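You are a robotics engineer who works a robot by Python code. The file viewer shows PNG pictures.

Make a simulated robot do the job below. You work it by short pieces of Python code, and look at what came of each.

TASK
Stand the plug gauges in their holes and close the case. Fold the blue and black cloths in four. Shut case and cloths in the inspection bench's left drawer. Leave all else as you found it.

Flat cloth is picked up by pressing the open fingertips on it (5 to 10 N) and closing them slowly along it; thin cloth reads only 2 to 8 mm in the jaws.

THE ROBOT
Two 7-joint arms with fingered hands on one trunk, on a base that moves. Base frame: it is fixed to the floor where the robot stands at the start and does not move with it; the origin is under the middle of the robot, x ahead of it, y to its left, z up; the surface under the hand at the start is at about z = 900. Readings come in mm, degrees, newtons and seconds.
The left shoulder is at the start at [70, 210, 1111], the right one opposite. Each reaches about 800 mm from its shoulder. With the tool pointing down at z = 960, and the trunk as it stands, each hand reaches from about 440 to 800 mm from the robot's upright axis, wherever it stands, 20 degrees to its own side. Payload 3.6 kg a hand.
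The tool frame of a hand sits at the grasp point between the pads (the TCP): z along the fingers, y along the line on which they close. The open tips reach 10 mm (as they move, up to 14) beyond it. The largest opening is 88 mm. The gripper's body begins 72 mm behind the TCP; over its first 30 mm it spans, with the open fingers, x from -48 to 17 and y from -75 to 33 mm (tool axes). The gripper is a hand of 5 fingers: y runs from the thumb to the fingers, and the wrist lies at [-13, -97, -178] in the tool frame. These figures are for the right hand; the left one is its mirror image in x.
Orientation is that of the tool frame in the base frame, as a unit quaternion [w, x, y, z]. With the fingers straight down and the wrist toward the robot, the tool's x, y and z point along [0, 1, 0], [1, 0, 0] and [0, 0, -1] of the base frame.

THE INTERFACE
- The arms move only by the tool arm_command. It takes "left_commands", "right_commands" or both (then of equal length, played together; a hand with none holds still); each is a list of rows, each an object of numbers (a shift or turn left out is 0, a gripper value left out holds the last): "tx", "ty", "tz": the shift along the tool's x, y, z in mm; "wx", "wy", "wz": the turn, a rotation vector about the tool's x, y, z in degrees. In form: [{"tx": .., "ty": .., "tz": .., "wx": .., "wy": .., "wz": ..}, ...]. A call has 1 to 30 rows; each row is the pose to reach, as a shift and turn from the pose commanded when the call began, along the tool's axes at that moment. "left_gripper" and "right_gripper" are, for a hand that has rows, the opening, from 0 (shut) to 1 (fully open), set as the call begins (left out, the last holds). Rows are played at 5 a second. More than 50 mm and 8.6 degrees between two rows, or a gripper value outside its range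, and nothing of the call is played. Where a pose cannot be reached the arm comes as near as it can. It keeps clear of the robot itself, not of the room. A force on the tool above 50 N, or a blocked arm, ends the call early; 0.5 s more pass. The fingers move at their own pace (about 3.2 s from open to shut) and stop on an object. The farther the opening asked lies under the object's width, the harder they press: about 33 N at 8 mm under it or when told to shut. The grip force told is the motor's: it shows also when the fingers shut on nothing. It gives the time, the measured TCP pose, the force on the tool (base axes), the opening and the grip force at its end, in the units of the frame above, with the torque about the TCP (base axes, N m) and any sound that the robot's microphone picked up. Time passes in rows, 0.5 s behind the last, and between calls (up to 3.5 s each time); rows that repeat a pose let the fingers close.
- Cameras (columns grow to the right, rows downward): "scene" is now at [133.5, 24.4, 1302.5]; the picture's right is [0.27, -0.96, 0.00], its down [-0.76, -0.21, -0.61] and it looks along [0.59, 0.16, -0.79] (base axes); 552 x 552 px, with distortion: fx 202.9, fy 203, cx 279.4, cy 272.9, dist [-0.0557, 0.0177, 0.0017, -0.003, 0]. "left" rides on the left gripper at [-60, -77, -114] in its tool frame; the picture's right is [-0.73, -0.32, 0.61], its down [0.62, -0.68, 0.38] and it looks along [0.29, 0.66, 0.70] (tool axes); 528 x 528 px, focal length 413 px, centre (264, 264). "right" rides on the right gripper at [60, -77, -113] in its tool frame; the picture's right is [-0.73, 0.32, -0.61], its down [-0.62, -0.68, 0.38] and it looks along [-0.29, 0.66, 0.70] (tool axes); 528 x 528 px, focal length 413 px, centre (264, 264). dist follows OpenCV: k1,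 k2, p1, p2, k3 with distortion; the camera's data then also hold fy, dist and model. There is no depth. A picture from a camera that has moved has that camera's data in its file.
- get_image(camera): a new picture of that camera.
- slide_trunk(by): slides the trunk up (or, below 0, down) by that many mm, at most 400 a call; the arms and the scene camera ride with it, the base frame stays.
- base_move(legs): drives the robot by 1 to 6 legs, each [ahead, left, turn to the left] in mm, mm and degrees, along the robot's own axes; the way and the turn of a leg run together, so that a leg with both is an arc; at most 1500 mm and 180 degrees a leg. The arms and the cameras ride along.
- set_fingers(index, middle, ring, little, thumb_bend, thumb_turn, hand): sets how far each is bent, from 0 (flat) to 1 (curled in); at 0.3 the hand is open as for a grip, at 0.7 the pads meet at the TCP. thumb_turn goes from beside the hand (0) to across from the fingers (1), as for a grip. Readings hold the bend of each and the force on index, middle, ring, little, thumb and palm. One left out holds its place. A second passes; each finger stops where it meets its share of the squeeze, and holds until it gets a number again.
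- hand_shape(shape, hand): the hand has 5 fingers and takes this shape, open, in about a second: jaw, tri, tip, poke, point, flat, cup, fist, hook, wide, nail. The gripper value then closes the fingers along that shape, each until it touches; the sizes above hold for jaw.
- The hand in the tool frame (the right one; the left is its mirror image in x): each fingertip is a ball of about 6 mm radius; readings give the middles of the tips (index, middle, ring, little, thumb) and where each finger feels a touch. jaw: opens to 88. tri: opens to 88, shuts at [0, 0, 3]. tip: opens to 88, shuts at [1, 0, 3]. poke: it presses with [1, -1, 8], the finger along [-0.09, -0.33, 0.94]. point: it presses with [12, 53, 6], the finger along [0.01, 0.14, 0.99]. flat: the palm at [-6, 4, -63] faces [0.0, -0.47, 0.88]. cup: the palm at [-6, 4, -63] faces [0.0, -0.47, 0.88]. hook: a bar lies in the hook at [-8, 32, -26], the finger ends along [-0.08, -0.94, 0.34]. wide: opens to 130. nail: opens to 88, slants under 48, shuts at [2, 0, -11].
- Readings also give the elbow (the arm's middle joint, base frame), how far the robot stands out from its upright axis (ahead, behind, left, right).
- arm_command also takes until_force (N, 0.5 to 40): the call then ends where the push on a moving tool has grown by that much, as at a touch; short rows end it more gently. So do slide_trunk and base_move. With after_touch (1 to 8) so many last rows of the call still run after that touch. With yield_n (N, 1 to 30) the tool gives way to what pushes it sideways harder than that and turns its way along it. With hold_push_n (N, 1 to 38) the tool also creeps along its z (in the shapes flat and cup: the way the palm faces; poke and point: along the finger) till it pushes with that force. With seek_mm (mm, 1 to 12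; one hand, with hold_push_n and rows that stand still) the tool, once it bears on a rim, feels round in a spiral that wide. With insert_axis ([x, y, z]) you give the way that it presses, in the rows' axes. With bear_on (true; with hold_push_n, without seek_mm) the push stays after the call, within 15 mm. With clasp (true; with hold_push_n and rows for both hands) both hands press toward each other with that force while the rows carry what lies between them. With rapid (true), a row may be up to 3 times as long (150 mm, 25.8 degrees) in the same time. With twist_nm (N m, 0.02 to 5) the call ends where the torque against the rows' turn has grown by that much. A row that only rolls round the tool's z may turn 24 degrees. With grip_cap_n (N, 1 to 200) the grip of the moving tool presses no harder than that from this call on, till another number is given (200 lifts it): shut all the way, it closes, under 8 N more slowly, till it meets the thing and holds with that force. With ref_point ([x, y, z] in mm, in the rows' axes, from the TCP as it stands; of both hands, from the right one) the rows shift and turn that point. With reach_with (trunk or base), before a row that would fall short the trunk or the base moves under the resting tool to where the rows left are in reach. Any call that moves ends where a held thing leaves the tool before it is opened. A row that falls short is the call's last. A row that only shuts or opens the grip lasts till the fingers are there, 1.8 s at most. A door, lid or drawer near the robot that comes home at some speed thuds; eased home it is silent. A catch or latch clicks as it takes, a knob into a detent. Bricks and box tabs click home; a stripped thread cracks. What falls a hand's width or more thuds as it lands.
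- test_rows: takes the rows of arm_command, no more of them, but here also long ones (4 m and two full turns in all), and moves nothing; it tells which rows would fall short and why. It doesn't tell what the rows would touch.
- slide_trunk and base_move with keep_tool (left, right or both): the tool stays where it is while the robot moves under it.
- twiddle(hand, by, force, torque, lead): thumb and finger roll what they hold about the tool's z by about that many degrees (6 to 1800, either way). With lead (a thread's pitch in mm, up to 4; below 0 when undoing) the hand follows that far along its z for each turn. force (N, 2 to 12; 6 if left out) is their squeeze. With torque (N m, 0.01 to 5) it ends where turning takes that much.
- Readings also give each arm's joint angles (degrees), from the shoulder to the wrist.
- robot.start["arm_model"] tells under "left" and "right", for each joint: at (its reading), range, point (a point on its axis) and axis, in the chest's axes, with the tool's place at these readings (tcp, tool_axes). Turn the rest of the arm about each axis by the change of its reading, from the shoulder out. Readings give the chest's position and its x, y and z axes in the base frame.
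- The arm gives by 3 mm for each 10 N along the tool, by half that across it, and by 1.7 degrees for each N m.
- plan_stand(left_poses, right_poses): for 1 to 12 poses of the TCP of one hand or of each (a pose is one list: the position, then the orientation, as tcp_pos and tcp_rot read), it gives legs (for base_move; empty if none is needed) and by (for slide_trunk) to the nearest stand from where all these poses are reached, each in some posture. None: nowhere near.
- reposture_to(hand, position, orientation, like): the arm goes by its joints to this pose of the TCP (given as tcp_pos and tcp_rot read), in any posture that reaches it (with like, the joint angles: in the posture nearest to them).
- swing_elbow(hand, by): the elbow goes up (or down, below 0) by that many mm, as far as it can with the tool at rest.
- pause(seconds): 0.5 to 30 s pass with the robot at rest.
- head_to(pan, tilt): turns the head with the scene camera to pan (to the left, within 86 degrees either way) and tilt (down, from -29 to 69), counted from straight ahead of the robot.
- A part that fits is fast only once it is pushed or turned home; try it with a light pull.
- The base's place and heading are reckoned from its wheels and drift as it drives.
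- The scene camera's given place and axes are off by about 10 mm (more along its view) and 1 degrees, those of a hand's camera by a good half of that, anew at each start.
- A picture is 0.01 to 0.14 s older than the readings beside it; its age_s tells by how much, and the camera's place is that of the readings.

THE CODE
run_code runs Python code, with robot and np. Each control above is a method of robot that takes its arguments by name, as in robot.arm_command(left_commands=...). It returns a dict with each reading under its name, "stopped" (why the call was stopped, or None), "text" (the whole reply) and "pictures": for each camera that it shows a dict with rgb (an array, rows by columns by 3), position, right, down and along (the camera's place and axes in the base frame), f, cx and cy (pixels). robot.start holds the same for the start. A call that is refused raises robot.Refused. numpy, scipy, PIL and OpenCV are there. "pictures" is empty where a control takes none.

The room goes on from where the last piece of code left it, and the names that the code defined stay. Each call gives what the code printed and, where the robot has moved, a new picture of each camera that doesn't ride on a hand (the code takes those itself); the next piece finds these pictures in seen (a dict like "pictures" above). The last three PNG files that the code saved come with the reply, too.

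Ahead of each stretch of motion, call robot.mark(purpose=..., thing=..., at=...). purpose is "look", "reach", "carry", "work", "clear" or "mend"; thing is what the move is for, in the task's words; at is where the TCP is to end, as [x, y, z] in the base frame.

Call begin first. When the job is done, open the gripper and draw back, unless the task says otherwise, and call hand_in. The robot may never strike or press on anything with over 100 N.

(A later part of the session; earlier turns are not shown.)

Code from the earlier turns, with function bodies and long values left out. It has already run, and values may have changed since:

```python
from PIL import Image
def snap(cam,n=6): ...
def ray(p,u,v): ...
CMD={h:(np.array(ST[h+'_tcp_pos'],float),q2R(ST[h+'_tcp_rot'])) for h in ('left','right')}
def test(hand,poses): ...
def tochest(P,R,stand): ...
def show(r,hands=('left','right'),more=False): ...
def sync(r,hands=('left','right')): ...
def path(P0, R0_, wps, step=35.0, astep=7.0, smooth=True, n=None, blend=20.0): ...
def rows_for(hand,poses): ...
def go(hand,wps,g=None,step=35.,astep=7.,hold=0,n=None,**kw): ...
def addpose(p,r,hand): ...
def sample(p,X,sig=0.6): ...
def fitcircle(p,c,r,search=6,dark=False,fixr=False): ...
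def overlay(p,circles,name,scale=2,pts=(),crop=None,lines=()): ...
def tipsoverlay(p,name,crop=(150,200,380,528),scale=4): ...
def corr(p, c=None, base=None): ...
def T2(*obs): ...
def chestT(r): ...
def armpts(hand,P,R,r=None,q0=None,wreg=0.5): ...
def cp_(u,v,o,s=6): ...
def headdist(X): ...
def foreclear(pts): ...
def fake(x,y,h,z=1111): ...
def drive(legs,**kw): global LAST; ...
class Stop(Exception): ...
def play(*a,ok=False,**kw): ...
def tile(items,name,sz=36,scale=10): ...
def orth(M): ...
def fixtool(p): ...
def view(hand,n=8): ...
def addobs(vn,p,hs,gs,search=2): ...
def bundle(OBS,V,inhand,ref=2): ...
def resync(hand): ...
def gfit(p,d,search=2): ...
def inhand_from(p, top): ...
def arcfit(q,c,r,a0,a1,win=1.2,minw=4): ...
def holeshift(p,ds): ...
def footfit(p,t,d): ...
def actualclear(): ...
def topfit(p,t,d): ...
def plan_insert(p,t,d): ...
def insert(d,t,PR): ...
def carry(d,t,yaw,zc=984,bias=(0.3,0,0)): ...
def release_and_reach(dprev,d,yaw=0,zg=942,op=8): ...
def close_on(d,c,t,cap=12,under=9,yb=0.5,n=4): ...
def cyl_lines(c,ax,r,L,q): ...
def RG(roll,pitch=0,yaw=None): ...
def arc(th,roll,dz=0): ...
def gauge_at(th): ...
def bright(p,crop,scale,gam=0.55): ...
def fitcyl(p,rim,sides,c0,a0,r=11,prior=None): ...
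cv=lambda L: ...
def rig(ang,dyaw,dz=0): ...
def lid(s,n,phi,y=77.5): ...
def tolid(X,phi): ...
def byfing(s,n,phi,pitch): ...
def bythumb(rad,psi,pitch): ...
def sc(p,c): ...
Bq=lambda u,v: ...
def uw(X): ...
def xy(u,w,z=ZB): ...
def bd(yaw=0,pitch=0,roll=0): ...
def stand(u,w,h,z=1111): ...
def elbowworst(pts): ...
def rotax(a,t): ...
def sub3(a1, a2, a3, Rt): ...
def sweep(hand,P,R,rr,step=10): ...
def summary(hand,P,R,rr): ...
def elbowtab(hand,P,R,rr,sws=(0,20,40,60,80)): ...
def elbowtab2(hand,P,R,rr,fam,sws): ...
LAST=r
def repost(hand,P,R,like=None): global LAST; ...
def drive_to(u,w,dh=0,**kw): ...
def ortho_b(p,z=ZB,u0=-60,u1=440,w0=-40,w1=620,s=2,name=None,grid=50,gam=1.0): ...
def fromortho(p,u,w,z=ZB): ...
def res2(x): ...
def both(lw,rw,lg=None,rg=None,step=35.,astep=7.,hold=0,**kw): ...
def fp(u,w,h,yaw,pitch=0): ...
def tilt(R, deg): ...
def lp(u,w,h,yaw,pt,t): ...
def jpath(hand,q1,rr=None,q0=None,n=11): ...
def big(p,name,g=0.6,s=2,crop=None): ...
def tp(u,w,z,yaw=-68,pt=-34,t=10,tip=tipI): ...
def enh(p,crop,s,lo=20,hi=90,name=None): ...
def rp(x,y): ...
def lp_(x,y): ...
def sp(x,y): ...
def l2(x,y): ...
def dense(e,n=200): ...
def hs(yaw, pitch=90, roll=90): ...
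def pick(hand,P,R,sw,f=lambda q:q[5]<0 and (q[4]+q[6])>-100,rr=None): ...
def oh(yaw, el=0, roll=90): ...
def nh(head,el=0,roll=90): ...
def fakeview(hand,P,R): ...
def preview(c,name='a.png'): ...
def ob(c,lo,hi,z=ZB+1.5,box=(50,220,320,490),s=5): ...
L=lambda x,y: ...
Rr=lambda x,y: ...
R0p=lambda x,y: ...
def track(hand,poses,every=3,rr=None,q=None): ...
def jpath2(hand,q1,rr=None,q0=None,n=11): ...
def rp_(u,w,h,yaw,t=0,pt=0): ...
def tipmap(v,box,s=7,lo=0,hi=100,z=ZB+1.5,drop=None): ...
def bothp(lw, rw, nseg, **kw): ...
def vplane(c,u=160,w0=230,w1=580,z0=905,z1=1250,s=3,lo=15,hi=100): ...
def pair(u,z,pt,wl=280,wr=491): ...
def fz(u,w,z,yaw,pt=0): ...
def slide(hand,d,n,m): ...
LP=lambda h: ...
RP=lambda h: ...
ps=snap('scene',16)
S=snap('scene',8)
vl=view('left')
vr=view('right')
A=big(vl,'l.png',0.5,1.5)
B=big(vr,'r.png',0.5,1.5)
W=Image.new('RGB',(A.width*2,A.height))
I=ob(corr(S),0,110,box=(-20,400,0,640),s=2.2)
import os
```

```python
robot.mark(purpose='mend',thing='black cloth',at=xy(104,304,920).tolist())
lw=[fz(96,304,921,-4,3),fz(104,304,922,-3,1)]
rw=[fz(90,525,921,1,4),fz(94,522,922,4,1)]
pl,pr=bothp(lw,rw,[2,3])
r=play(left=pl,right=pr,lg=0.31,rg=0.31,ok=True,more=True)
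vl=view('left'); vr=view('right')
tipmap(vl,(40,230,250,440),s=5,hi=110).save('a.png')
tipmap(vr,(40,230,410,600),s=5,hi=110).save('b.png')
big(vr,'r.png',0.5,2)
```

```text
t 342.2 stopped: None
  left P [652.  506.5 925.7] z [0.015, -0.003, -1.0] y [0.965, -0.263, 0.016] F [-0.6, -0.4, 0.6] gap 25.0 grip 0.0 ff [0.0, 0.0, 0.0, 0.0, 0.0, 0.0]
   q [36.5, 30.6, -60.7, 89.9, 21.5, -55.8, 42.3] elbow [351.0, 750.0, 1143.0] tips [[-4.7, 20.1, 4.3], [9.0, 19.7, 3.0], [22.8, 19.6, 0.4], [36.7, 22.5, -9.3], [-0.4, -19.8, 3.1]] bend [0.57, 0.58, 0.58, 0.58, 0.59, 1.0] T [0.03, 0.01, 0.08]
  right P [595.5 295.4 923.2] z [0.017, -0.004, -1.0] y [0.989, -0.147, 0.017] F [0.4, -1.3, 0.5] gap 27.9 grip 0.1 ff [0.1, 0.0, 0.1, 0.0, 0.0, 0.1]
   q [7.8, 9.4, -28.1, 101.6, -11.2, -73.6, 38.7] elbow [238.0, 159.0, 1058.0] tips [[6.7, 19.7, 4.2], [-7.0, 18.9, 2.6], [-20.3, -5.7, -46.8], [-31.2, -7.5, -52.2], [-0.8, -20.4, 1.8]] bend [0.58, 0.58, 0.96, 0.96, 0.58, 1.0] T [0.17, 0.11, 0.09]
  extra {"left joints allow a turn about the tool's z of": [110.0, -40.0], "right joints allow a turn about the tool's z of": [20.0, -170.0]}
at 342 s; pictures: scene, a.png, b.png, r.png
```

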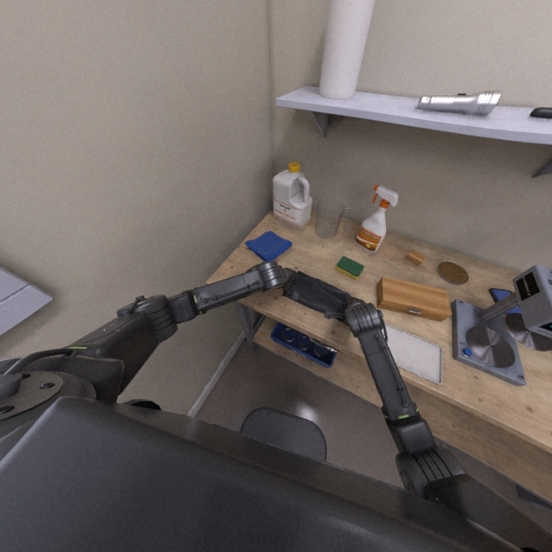

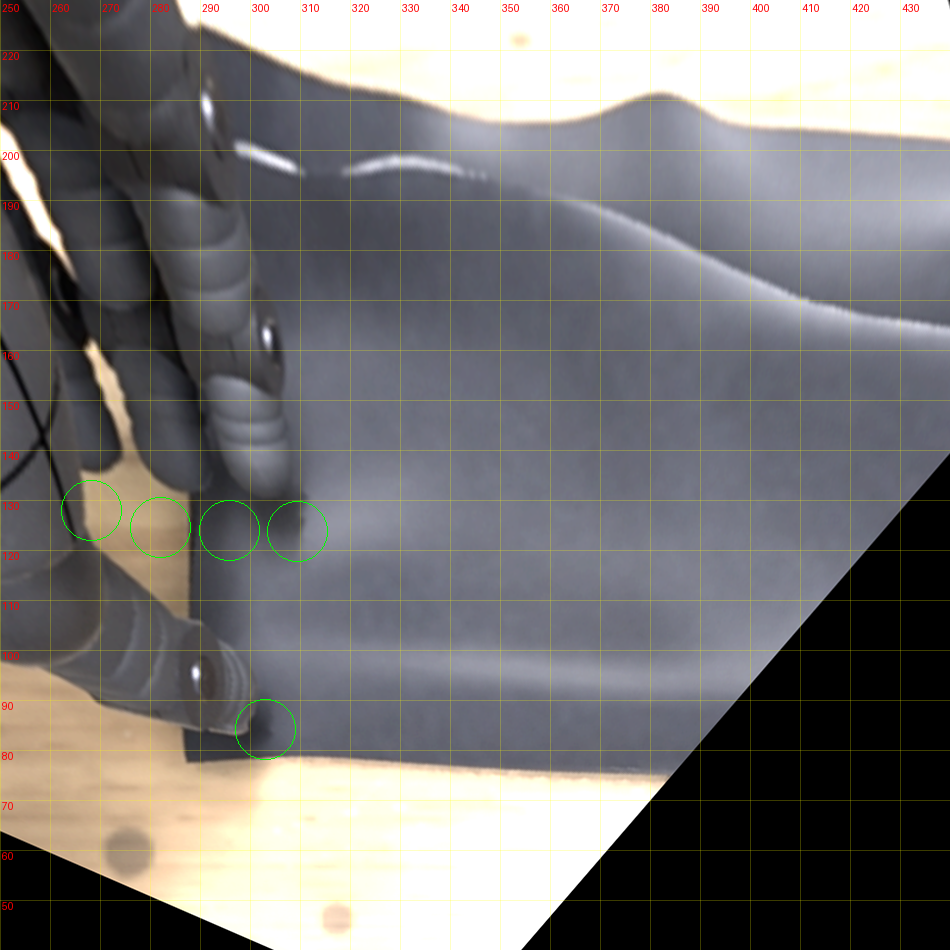

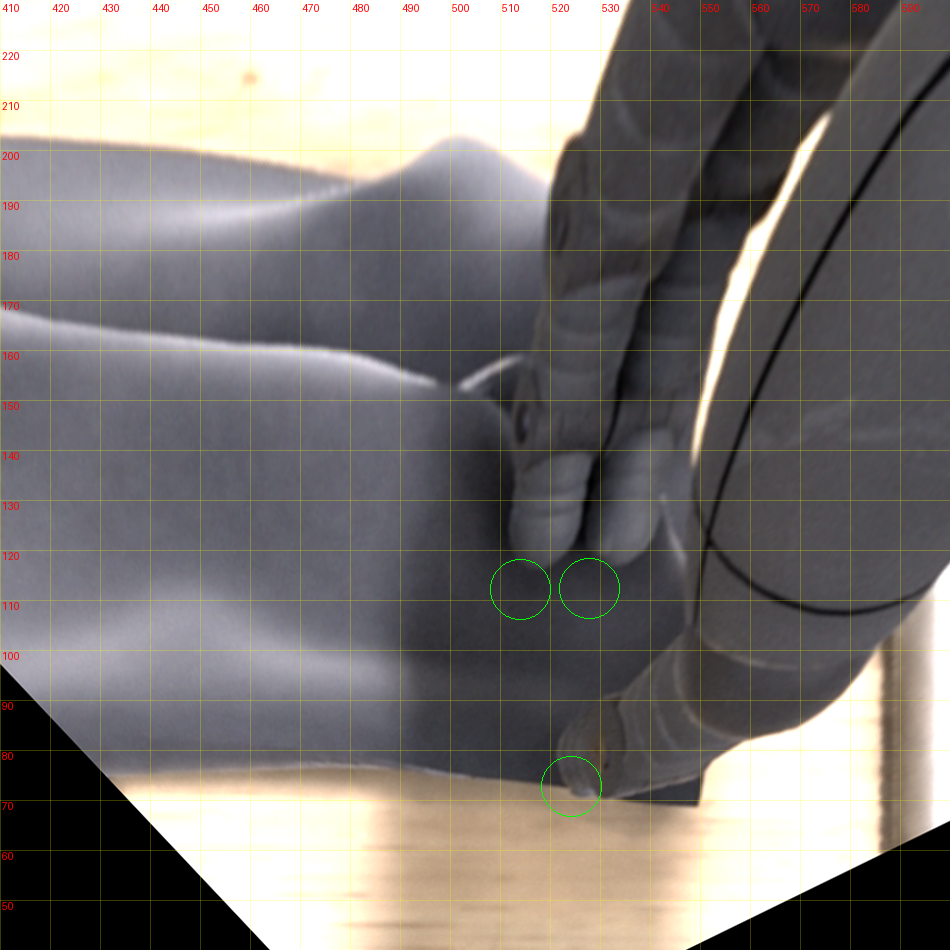

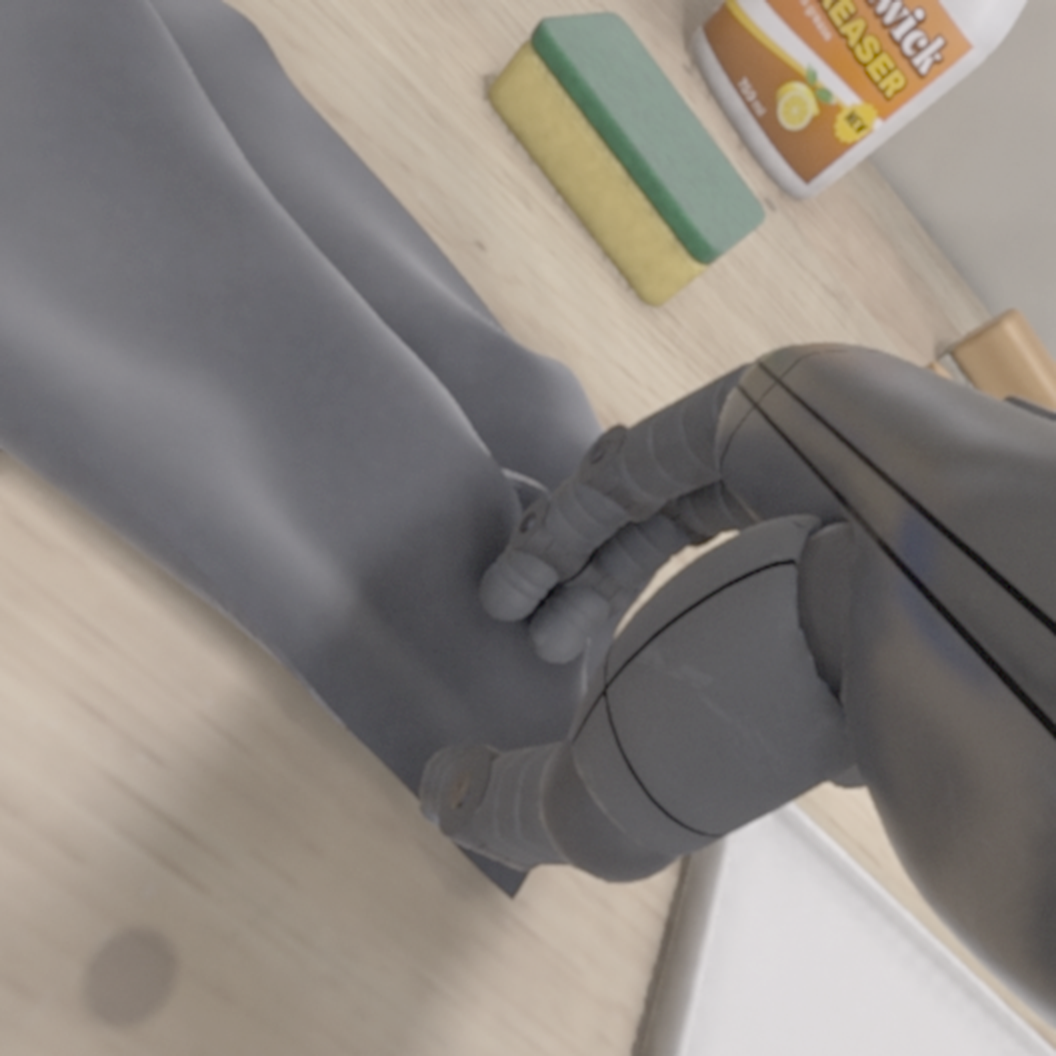

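```python
robot.mark(purpose='reach',thing='black cloth',at=xy(105,304,915).tolist())
lw=[fz(105,304,919,-3,1),fz(105,304,914.5,-3,1)]
rw=[fz(97.5,534,921,1,1),fz(97.5,535,916,0,1)]
pl,pr=bothp(lw,rw,[2,2])
r=play(left=pl,right=pr,ok=True)
r=play(left=[CMD['left']]*5,right=[CMD['right']]*5,hold_push_n=7,ok=True,more=True)
vl=view('left',4); vr=view('right',4)
A=tipmap(vl,(50,170,260,380),s=6,hi=110); B=tipmap(vr,(50,170,470,590),s=6,hi=110)
W=Image.new('RGB',(A.width*2,A.height)); W.paste(A,(0,0)); W.paste(B,(A.width,0)); W.save('lr.png')
```

```text
t 343.7 stopped: None
  left P [653.1 506.5 918.2] z [0.015, -0.003, -1.0] y [0.965, -0.262, 0.016] F [-0.2, -0.3, 0.7] gap 25.0 grip 0.0 ff [0.0, 0.0, 0.0, 0.1, 0.0, 0.0]
  right P [596.9 282.1 917.5] z [0.014, -0.004, -1.0] y [0.978, -0.209, 0.014] F [1.0, -0.6, 0.5] gap 28.1 grip 0.1 ff [0.0, 0.0, 0.0, 0.0, 0.1, 0.0]
  extra {"left joints allow a turn about the tool's z of": [100.0, -40.0], "right joints allow a turn about the tool's z of": [20.0, -180.0]}
t 345.0 stopped: None
  left P [652.7 506.4 911.2] z [0.019, -0.005, -1.0] y [0.965, -0.262, 0.02] F [-0.3, 0.2, 9.1] gap 25.5 grip 0.0 ff [0.0, 0.1, 0.0, 0.0, 0.0, 0.0]
   q [35.8, 29.3, -60.9, 86.6, 20.5, -53.1, 42.0] elbow [349.9, 743.0, 1138.0] tips [[-4.7, 20.1, 4.3], [9.0, 19.7, 3.0], [22.8, 19.6, 0.4], [36.7, 22.5, -9.3], [-0.4, -19.8, 3.1]] bend [0.57, 0.58, 0.58, 0.58, 0.6, 1.0] T [0.03, 0.07, 0.05]
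  right P [596.4 282.4 911.1] z [0.015, -0.003, -1.0] y [0.978, -0.209, 0.016] F [1.2, -1.0, 9.2] gap 28.7 grip 0.0 ff [0.0, 0.0, 0.1, 0.1, 0.0, 0.2]
   q [7.3, 9.0, -26.7, 99.0, -12.9, -72.1, 41.3] elbow [235.0, 161.0, 1058.0] tips [[6.7, 19.7, 4.2], [-7.4, 19.6, 2.6], [-20.3, -5.7, -46.8], [-31.2, -7.5, -52.2], [-0.4, -20.1, 2.0]] bend [0.58, 0.58, 0.96, 0.96, 0.57, 1.0] T [0.13, 0.19, 0.09]
  extra {'left_mean force': [-0.1, -0.27, 2.33], 'right_mean force': [0.83, -0.99, 2.76], "left joints allow a turn about the tool's z of": [100.0, -50.0], "right joints allow a turn about the tool's z of": [30.0, -170.0]}
at 345 s; pictures: scene, lr.png
```

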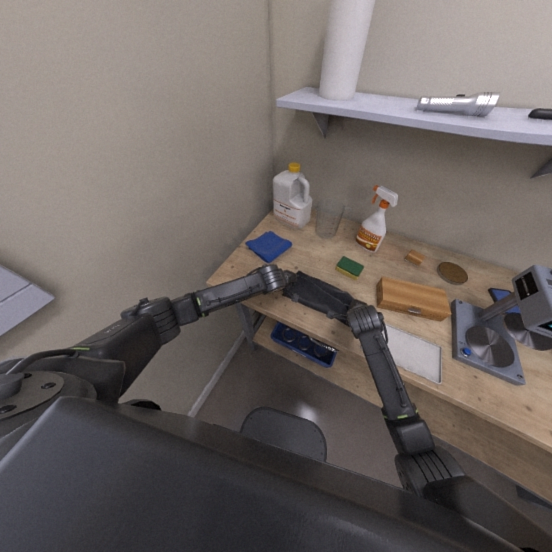

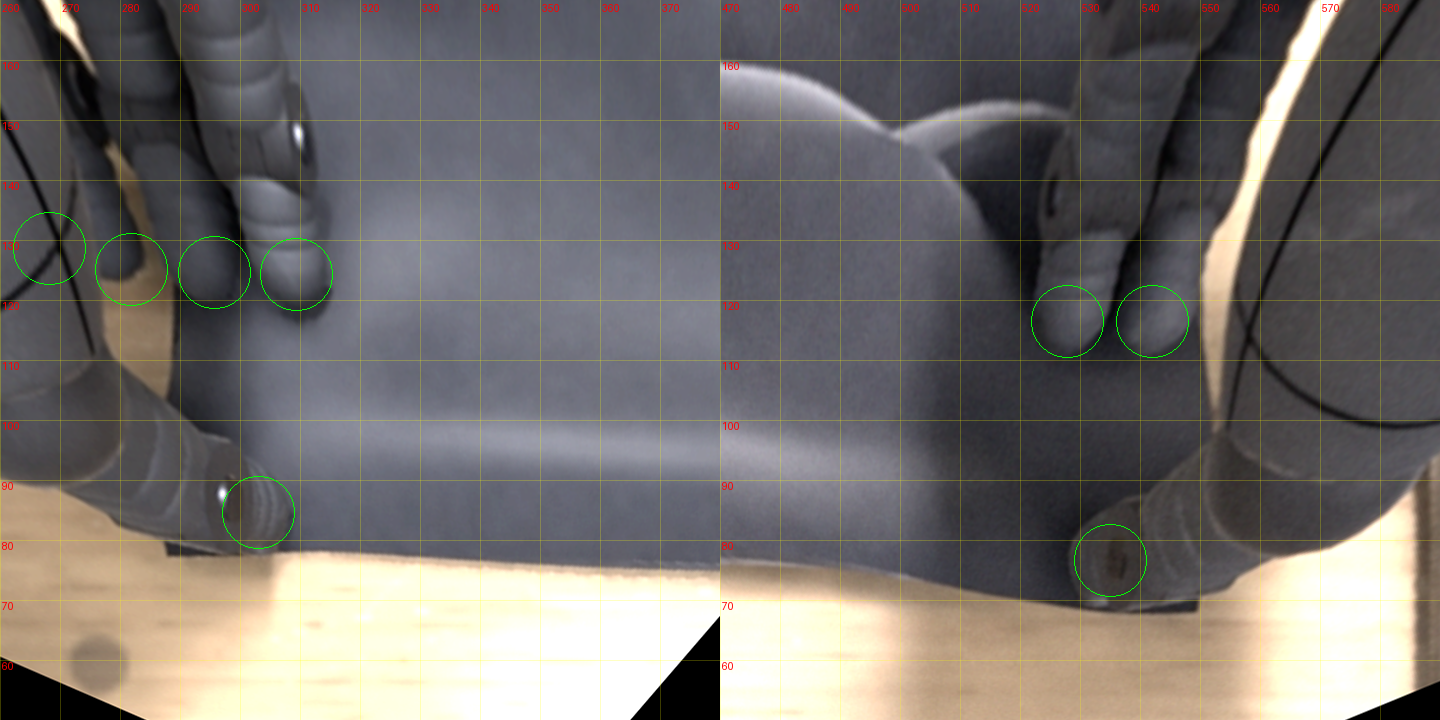

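```python
robot.mark(purpose='work',thing='black cloth',at=xy(105,304,912).tolist())
r=play(left=[CMD['left']]*9,right=[CMD['right']]*9,lg=0,rg=0,hold_push_n=8,grip_cap_n=10,ok=True,more=True)
for h in ('left','right'):
    T=np.array(r[h+'_fingertips']); print(h,np.linalg.norm(T[0]-T[4]),np.linalg.norm(T[1]-T[4]))
vl=view('left',4); vr=view('right',4)
A=big(vl,'l.png',0.5,1.5); B=big(vr,'r.png',0.5,1.5)
W=Image.new('RGB',(A.width*2,A.height)); W.paste(A,(0,0)); W.paste(B,(A.width,0)); W.save('lr.png'); os.remove('l.png'); os.remove('r.png')
```

```text
t 349.0 stopped: None
  left P [652.7 505.6 912.2] z [0.019, -0.005, -1.0] y [0.964, -0.263, 0.02] F [-2.2, -0.7, 8.2] gap 0.0 grip 9.7 ff [0.0, 0.0, 0.1, 0.1, 0.0, 0.0]
   q [35.9, 29.2, -60.9, 86.6, 20.7, -53.4, 41.8] elbow [351.0, 743.0, 1138.0] tips [[-3.3, 4.1, 3.7], [9.3, 2.1, 4.7], [22.4, -1.5, 0.1], [36.5, 0.4, -9.6], [1.2, -6.7, 4.6]] bend [0.69, 0.71, 0.72, 0.72, 0.7, 1.0] T [0.06, 0.08, 0.04]
  right P [595.9 282.8 912. ] z [0.015, -0.003, -1.0] y [0.978, -0.209, 0.016] F [-0.4, -0.3, 8.0] gap 0.0 grip 9.8 ff [0.0, 0.0, 0.0, 0.0, 0.0, 0.0]
   q [7.3, 8.9, -26.6, 99.2, -12.9, -72.4, 41.2] elbow [236.0, 161.0, 1058.0] tips [[7.9, 3.7, 4.3], [-7.6, 5.2, 3.8], [-20.5, -4.1, -54.8], [-30.6, -5.1, -58.2], [-1.1, -8.8, 2.5]] bend [0.69, 0.7, 1.0, 1.0, 0.7, 1.0] T [0.16, 0.11, 0.08]
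  extra {'left_mean force': [-1.75, -0.87, 8.15], 'right_mean force': [-0.19, -0.28, 8.07], "left joints allow a turn about the tool's z of": [100.0, -50.0], "right joints allow a turn about the tool's z of": [30.0, -170.0]}
left 11.734564329364769 11.960769206033532
right 15.507740002979158 15.489996772110702
at 349 s; pictures: scene, lr.png
```

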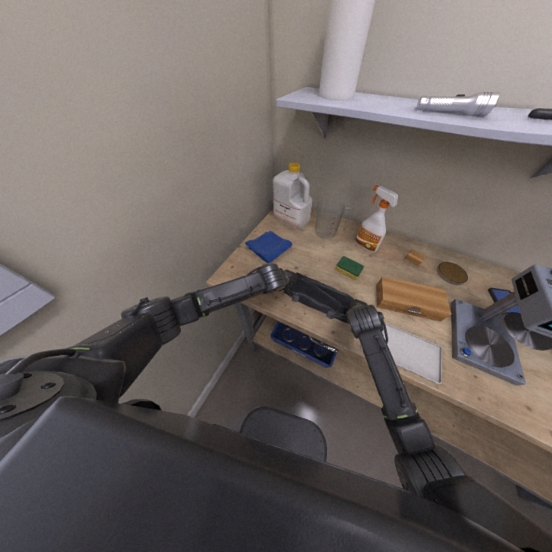

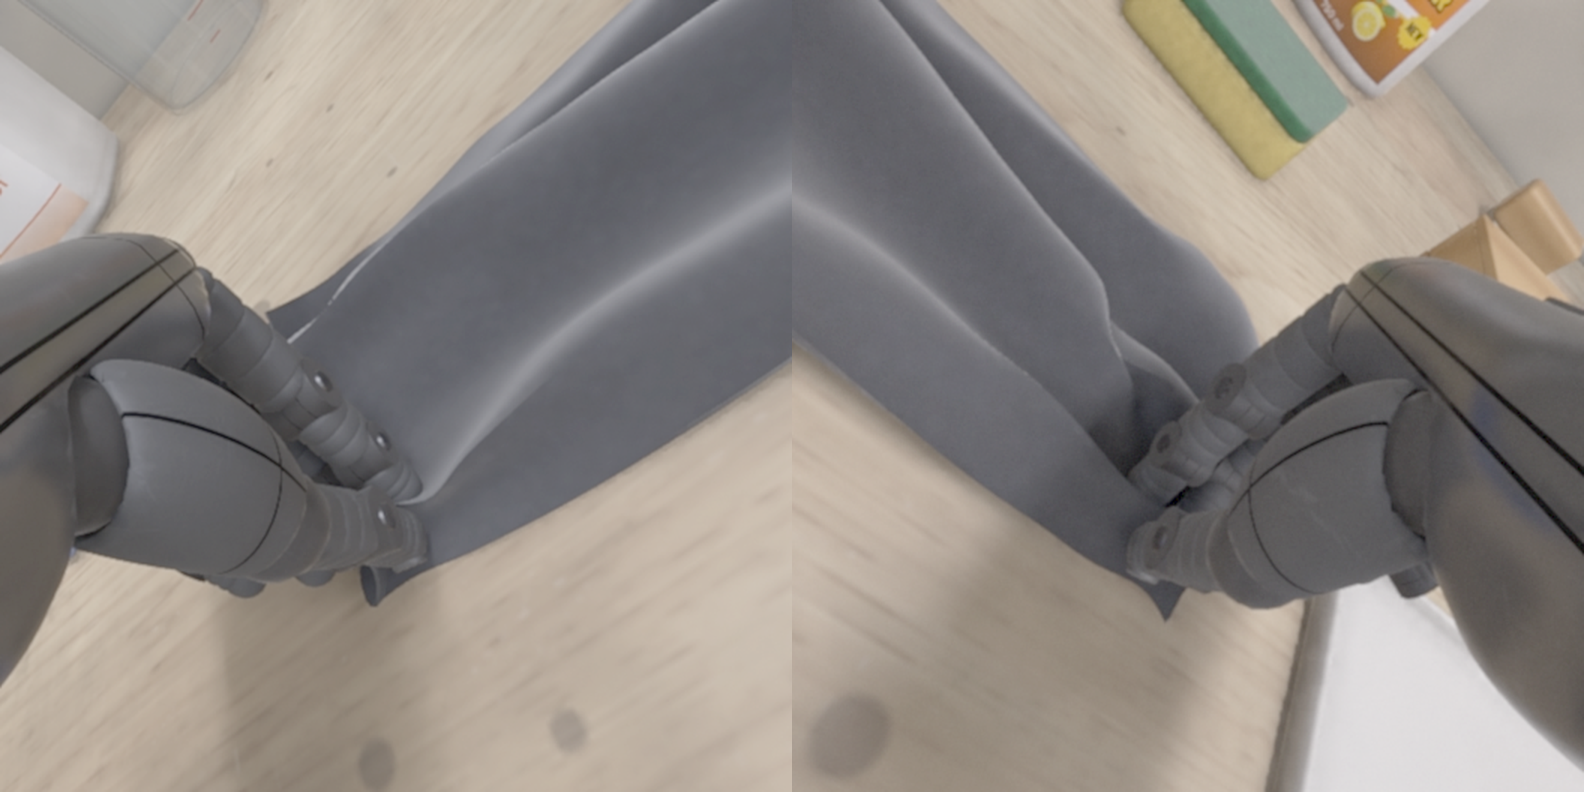

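```python
lw=[fz(105,304,935,-3,3),fz(108,303,1000,-3,12),fz(112,303,1075,-3,22)]
rw=[fz(98,535,935,0,3),fz(101,534,1000,0,12),fz(106,533,1075,0,22)]
pl,pr=bothp(lw,rw,[3,4,5])
track('left',pl,4); track('right',pr,4)
print(test('left',pl)[-300:]); print(test('right',pr)[-300:])
```

```text
0 [105. 305. 917.] [36, 30, -61, 87, 21, -53, 42] err 0.0 m 28 elb [-241.  135. 1142.]
4 [106. 304. 963.] [39, 34, -62, 96, 19, -55, 47] err 0.0 m 26 elb [-245.  114. 1157.]
8 [ 109.  303. 1026.] [41, 39, -62, 107, 14, -57, 53] err 0.0 m 24 elb [-251.   92. 1174.]
12 [ 112.  303. 1078.] [43, 42, -62, 114, 11, -58, 58] err 0.0 m 23 elb [-253.   79. 1190.]
0 [ 96. 535. 916.] [6, 6, -24, 99, -15, -72, 38] err 0.0 m 9 elb [-239.  718. 1055.]
4 [ 99. 535. 963.] [2, -3, -16, 108, -22, -72, 27] err 0.0 m 9 elb [-267.  679. 1052.]
8 [ 103.  534. 1026.] [1, -6, -17, 117, -27, -72, 23] err 0.0 m 9 elb [-277.  664. 1053.]
12 [ 106.  533. 1078.] [2, -7, -18, 123, -31, -72, 21] err 0.0 m 9 elb [-275.  655. 1055.]
every row is in reach
left fingertips at the last pose, as now bent (base frame): [[665.0, 501.0, 1073.0], [667.0, 514.0, 1072.0], [666.0, 528.0, 1075.0], [667.0, 542.0, 1085.0], [657.0, 508.0, 1069.0]]
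every row is in reach
right fingertips at the last pose, as now bent (base frame): [[614.0, 288.0, 1073.0], [611.0, 272.0, 1073.0], [579.0, 266.0, 1125.0], [574.0, 257.0, 1128.0], [600.0, 282.0, 1069.0]]
at 349 s; pictures: scene
```

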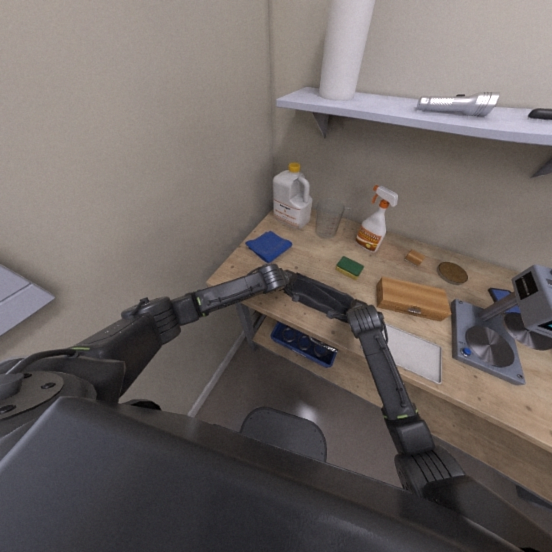

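```python
robot.mark(purpose='work',thing='black cloth',at=xy(112,303,1075).tolist())
r=play(left=pl,right=pr,ok=True,more=True)
for h in ('left','right'):
    T=np.array(r[h+'_fingertips']); print(h,np.linalg.norm(T[0]-T[4]),np.linalg.norm(T[1]-T[4]))
vl=view('left',4); vr=view('right',4); S=snap('scene',8)
A=big(vl,'l.png',0.5,1.5); B=big(vr,'r.png',0.5,1.5)
W=Image.new('RGB',(A.width*2,A.height)); W.paste(A,(0,0)); W.paste(B,(A.width,0)); W.save('lr.png'); os.remove('l.png'); os.remove('r.png')
enh(S,(230,220,420,360),6,0,130,'s.png')
```

```text
NOTE right off by [ 0.4 -0.3 -3.6]
t 352.2 stopped: None
  left P [ 661.   506.4 1075.7] z [0.36, -0.095, -0.928] y [0.896, -0.243, 0.372] F [-1.3, -0.1, 0.6] gap 0.0 grip 9.6 ff [0.0, 0.1, 0.1, 0.0, 0.0, 0.1]
   q [35.5, 38.9, -52.5, 114.3, 10.0, -59.5, 49.8] elbow [337.0, 790.0, 1161.0] tips [[-3.3, 4.1, 3.7], [9.3, 2.1, 4.7], [22.4, -1.5, 0.1], [36.5, 0.4, -9.6], [1.2, -6.7, 4.6]] bend [0.69, 0.71, 0.72, 0.72, 0.7, 1.0] T [0.0, 0.03, 0.05]
  right P [ 606.3  281.8 1074.9] z [0.364, -0.079, -0.928] y [0.907, -0.195, 0.373] F [0.6, -1.5, -0.4] gap 0.0 grip 10.2 ff [0.0, 0.1, 0.0, 0.0, 0.0, 0.1]
   q [8.5, 10.3, -29.3, 123.7, -25.2, -80.7, 39.0] elbow [241.0, 155.0, 1060.0] tips [[7.9, 3.7, 4.3], [-7.6, 5.2, 3.8], [-20.5, -4.1, -54.8], [-30.6, -5.1, -58.2], [0.9, -8.4, 3.2]] bend [0.69, 0.7, 1.0, 1.0, 0.7, 1.0] T [0.15, 0.03, 0.2]
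  extra {"left joints allow a turn about the tool's z of": [230.0, -30.0], "right joints allow a turn about the tool's z of": [20.0, -280.0]}
left 11.734564329364769 11.960769206033532
right 14.022125373851143 16.04898750700492
at 354 s; pictures: scene, lr.png, s.png
```

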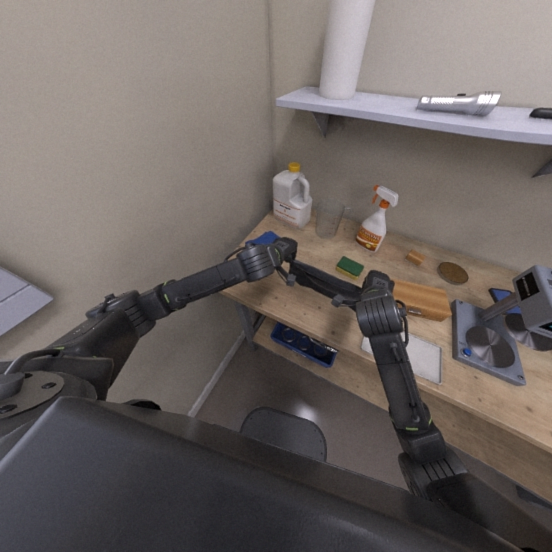

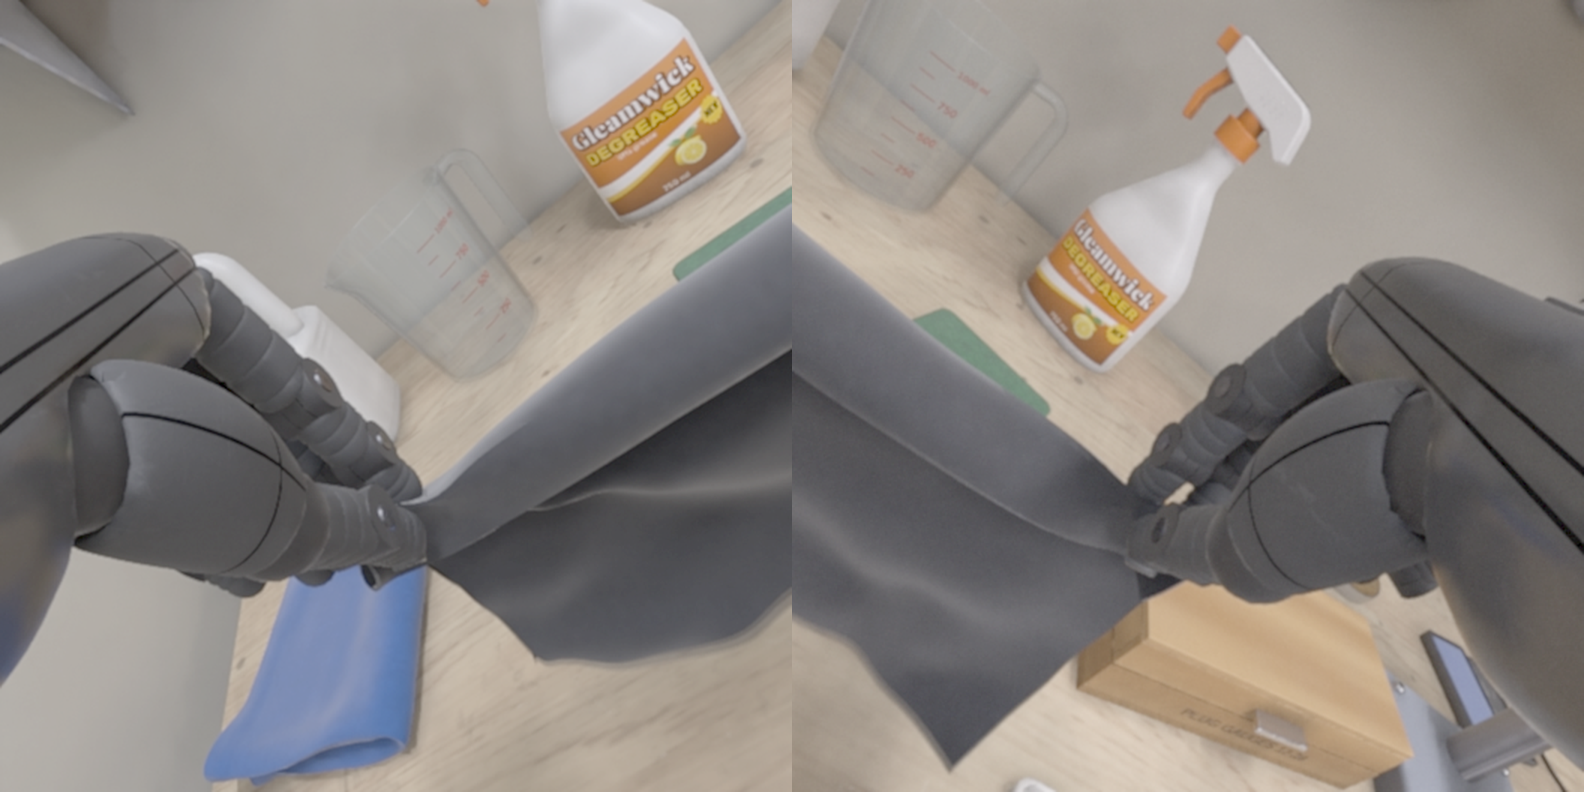

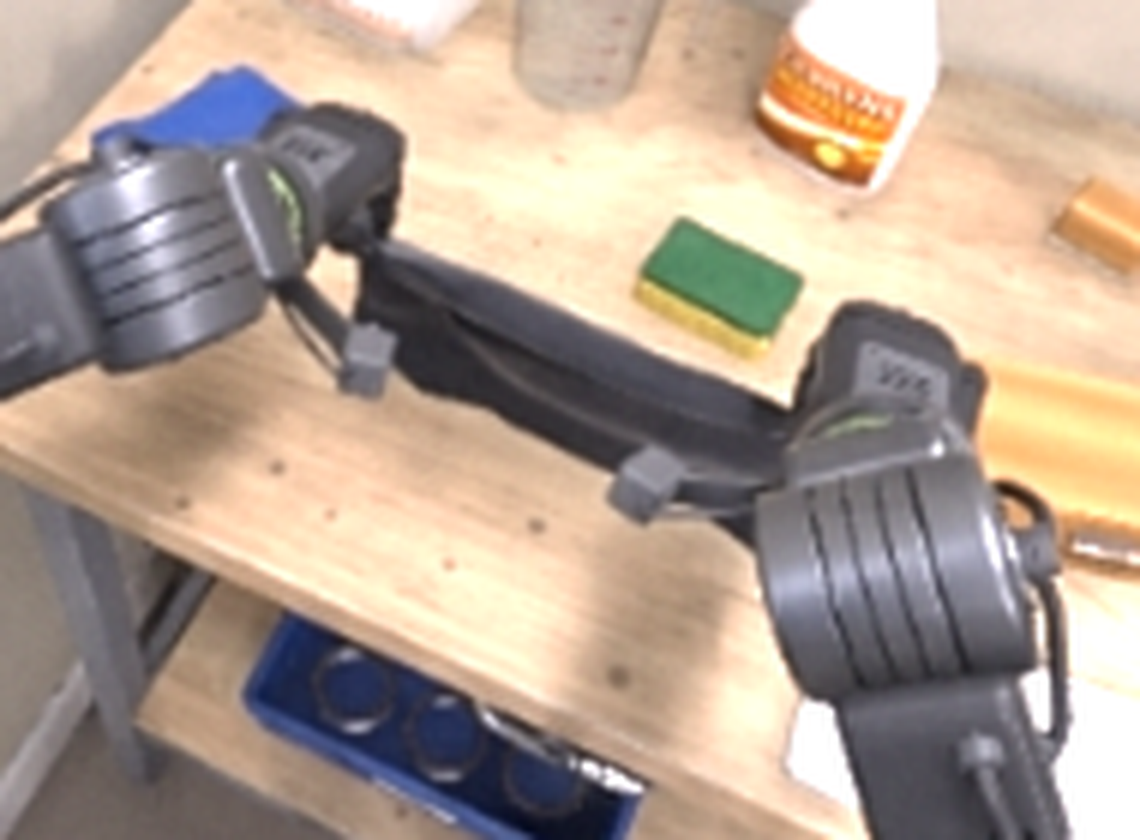

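```python
vl=view('left',5); vr=view('right',5); S=snap('scene',10)
enh(vl,(230,200,528,528),3.2,0,130,'l.png'); enh(vr,(0,200,298,528),3.2,0,130,'r.png')
enh(S,(270,240,380,330),10,0,130,'s.png')
```

```text
at 354 s; pictures: l.png, r.png, s.png
```

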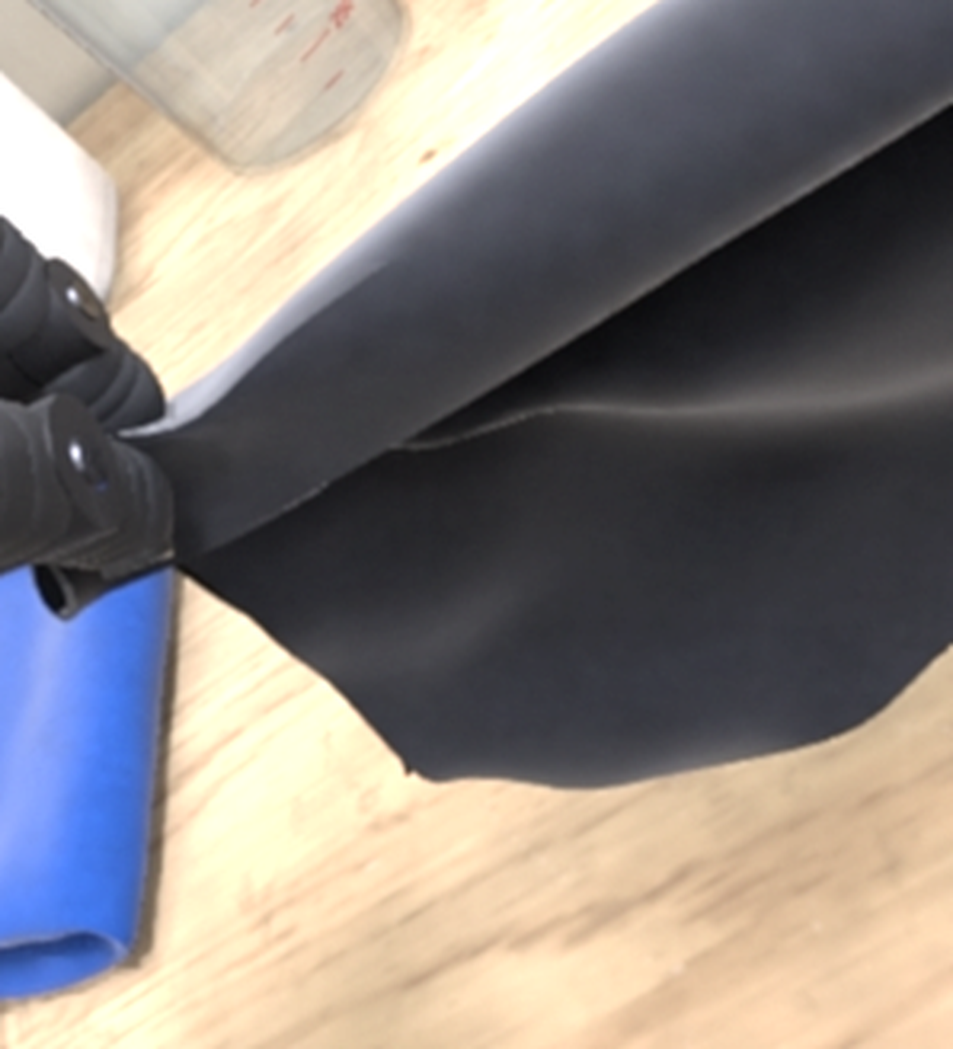

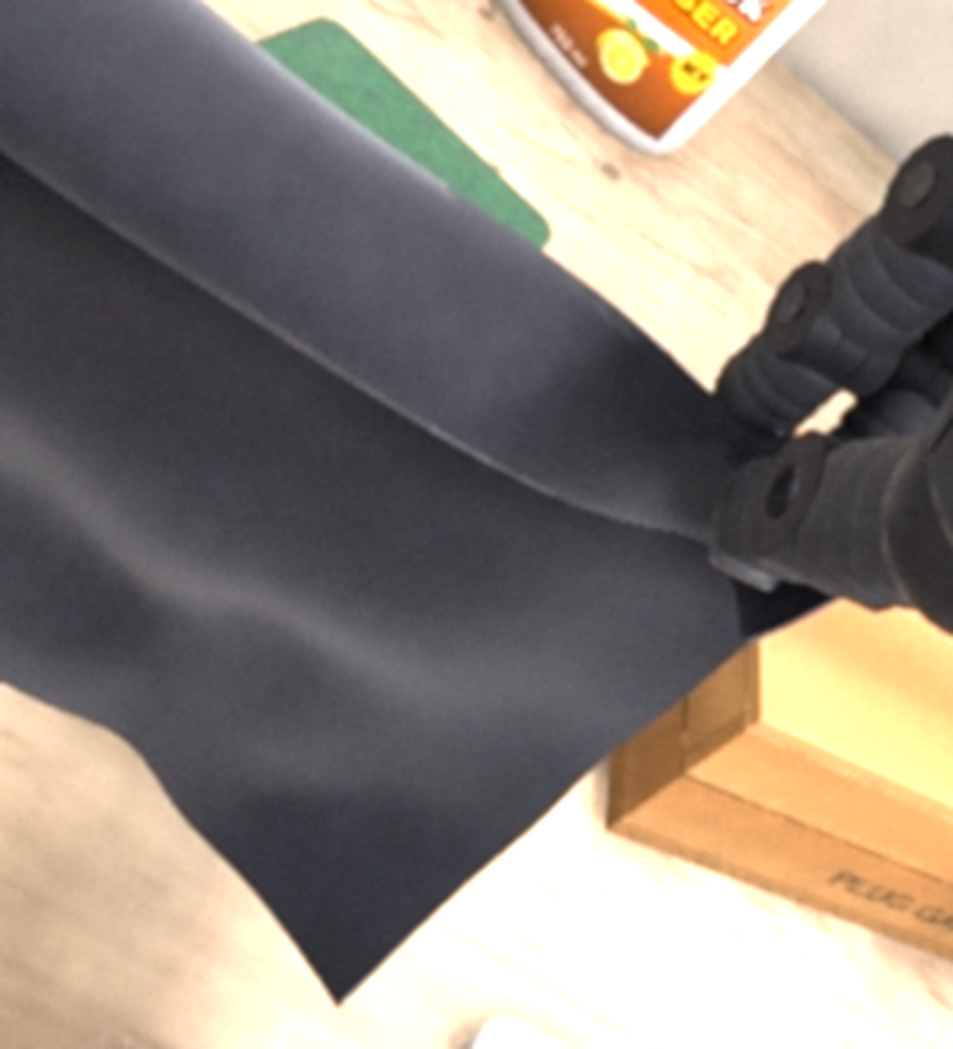

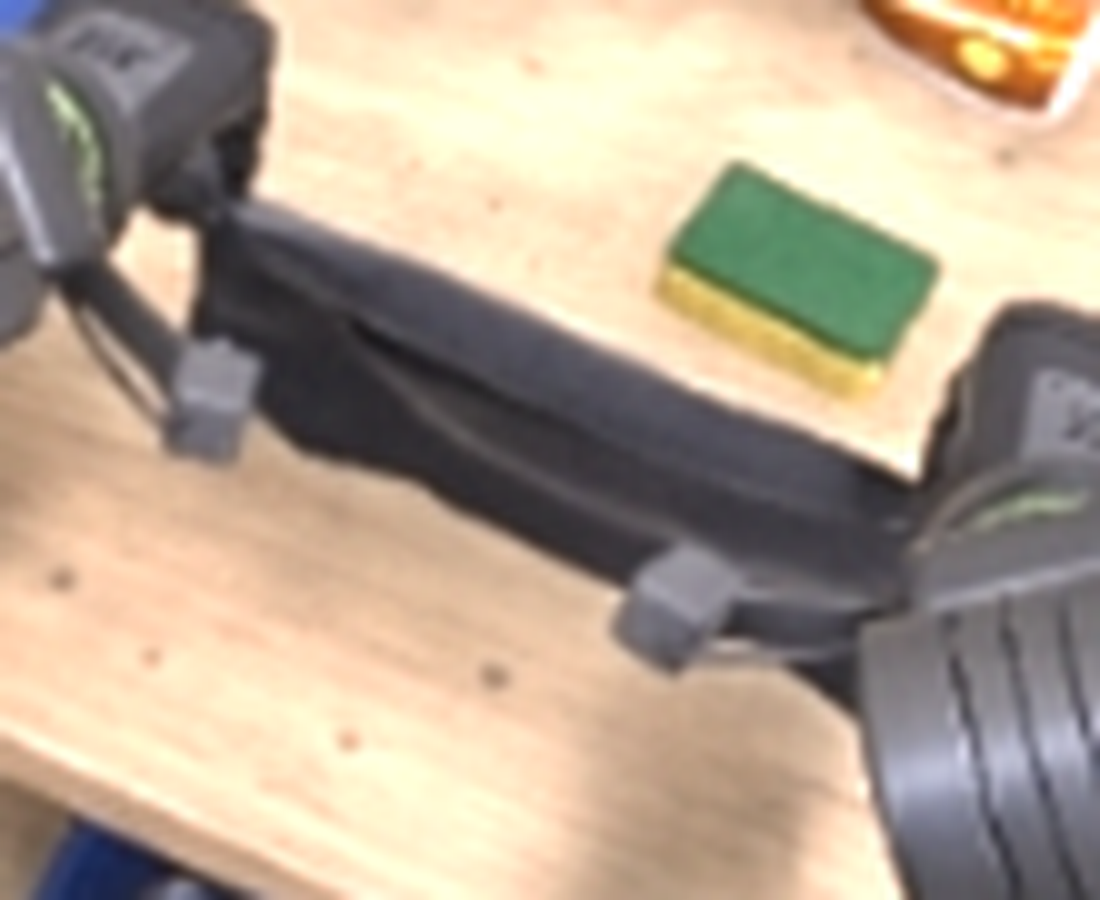

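```python
def rayuw(v,px,py,ts):
    c=corr(v); d=ray(c,px,py); 
    if isinstance(d,tuple): o,d=d
    else: o=np.asarray(c['position'])
    return [np.round(uw(o+d*t)) for t in ts]
print(rayuw(vl,358,441,[180,200,220,240,260,280]))
print(rayuw(vr,106,513,[180,200,220,240,260,280]))
print(rayuw(vr,40,428,[180,200,220,240,260,280]))
print(uw(vl['P']),uw(vr['P']))
A=vplane(corr(vl),u=115,z1=1100,w0=250,w1=580,lo=0,hi=130); B=vplane(corr(vr),u=110,z1=1100,w0=250,w1=580,lo=0,hi=130); C=vplane(corr(S),u=112,z1=1100,w0=250,w1=580,lo=0,hi=130)
W=Image.new('RGB',(A.width,A.height*3)); W.paste(A,(0,0)); W.paste(B,(0,A.height)); W.paste(C,(0,2*A.height)); W.save('v.png')
```

```text
[array([ 101.,  300., 1017.]), array([ 113.,  294., 1002.]), array([125., 287., 987.]), array([137., 281., 972.]), array([148., 274., 957.]), array([160., 268., 943.])]
[array([  68.,  529., 1005.]), array([ 77., 535., 988.]), array([ 86., 541., 972.]), array([ 95., 547., 955.]), array([104., 553., 938.]), array([114., 559., 922.])]
[array([  82.,  493., 1005.]), array([ 93., 496., 988.]), array([104., 498., 972.]), array([115., 500., 955.]), array([125., 502., 938.]), array([136., 504., 921.])]
[ 112.6  302.  1075.5] [ 106.2  533.1 1074.8]
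at 354 s; pictures: v.png
```

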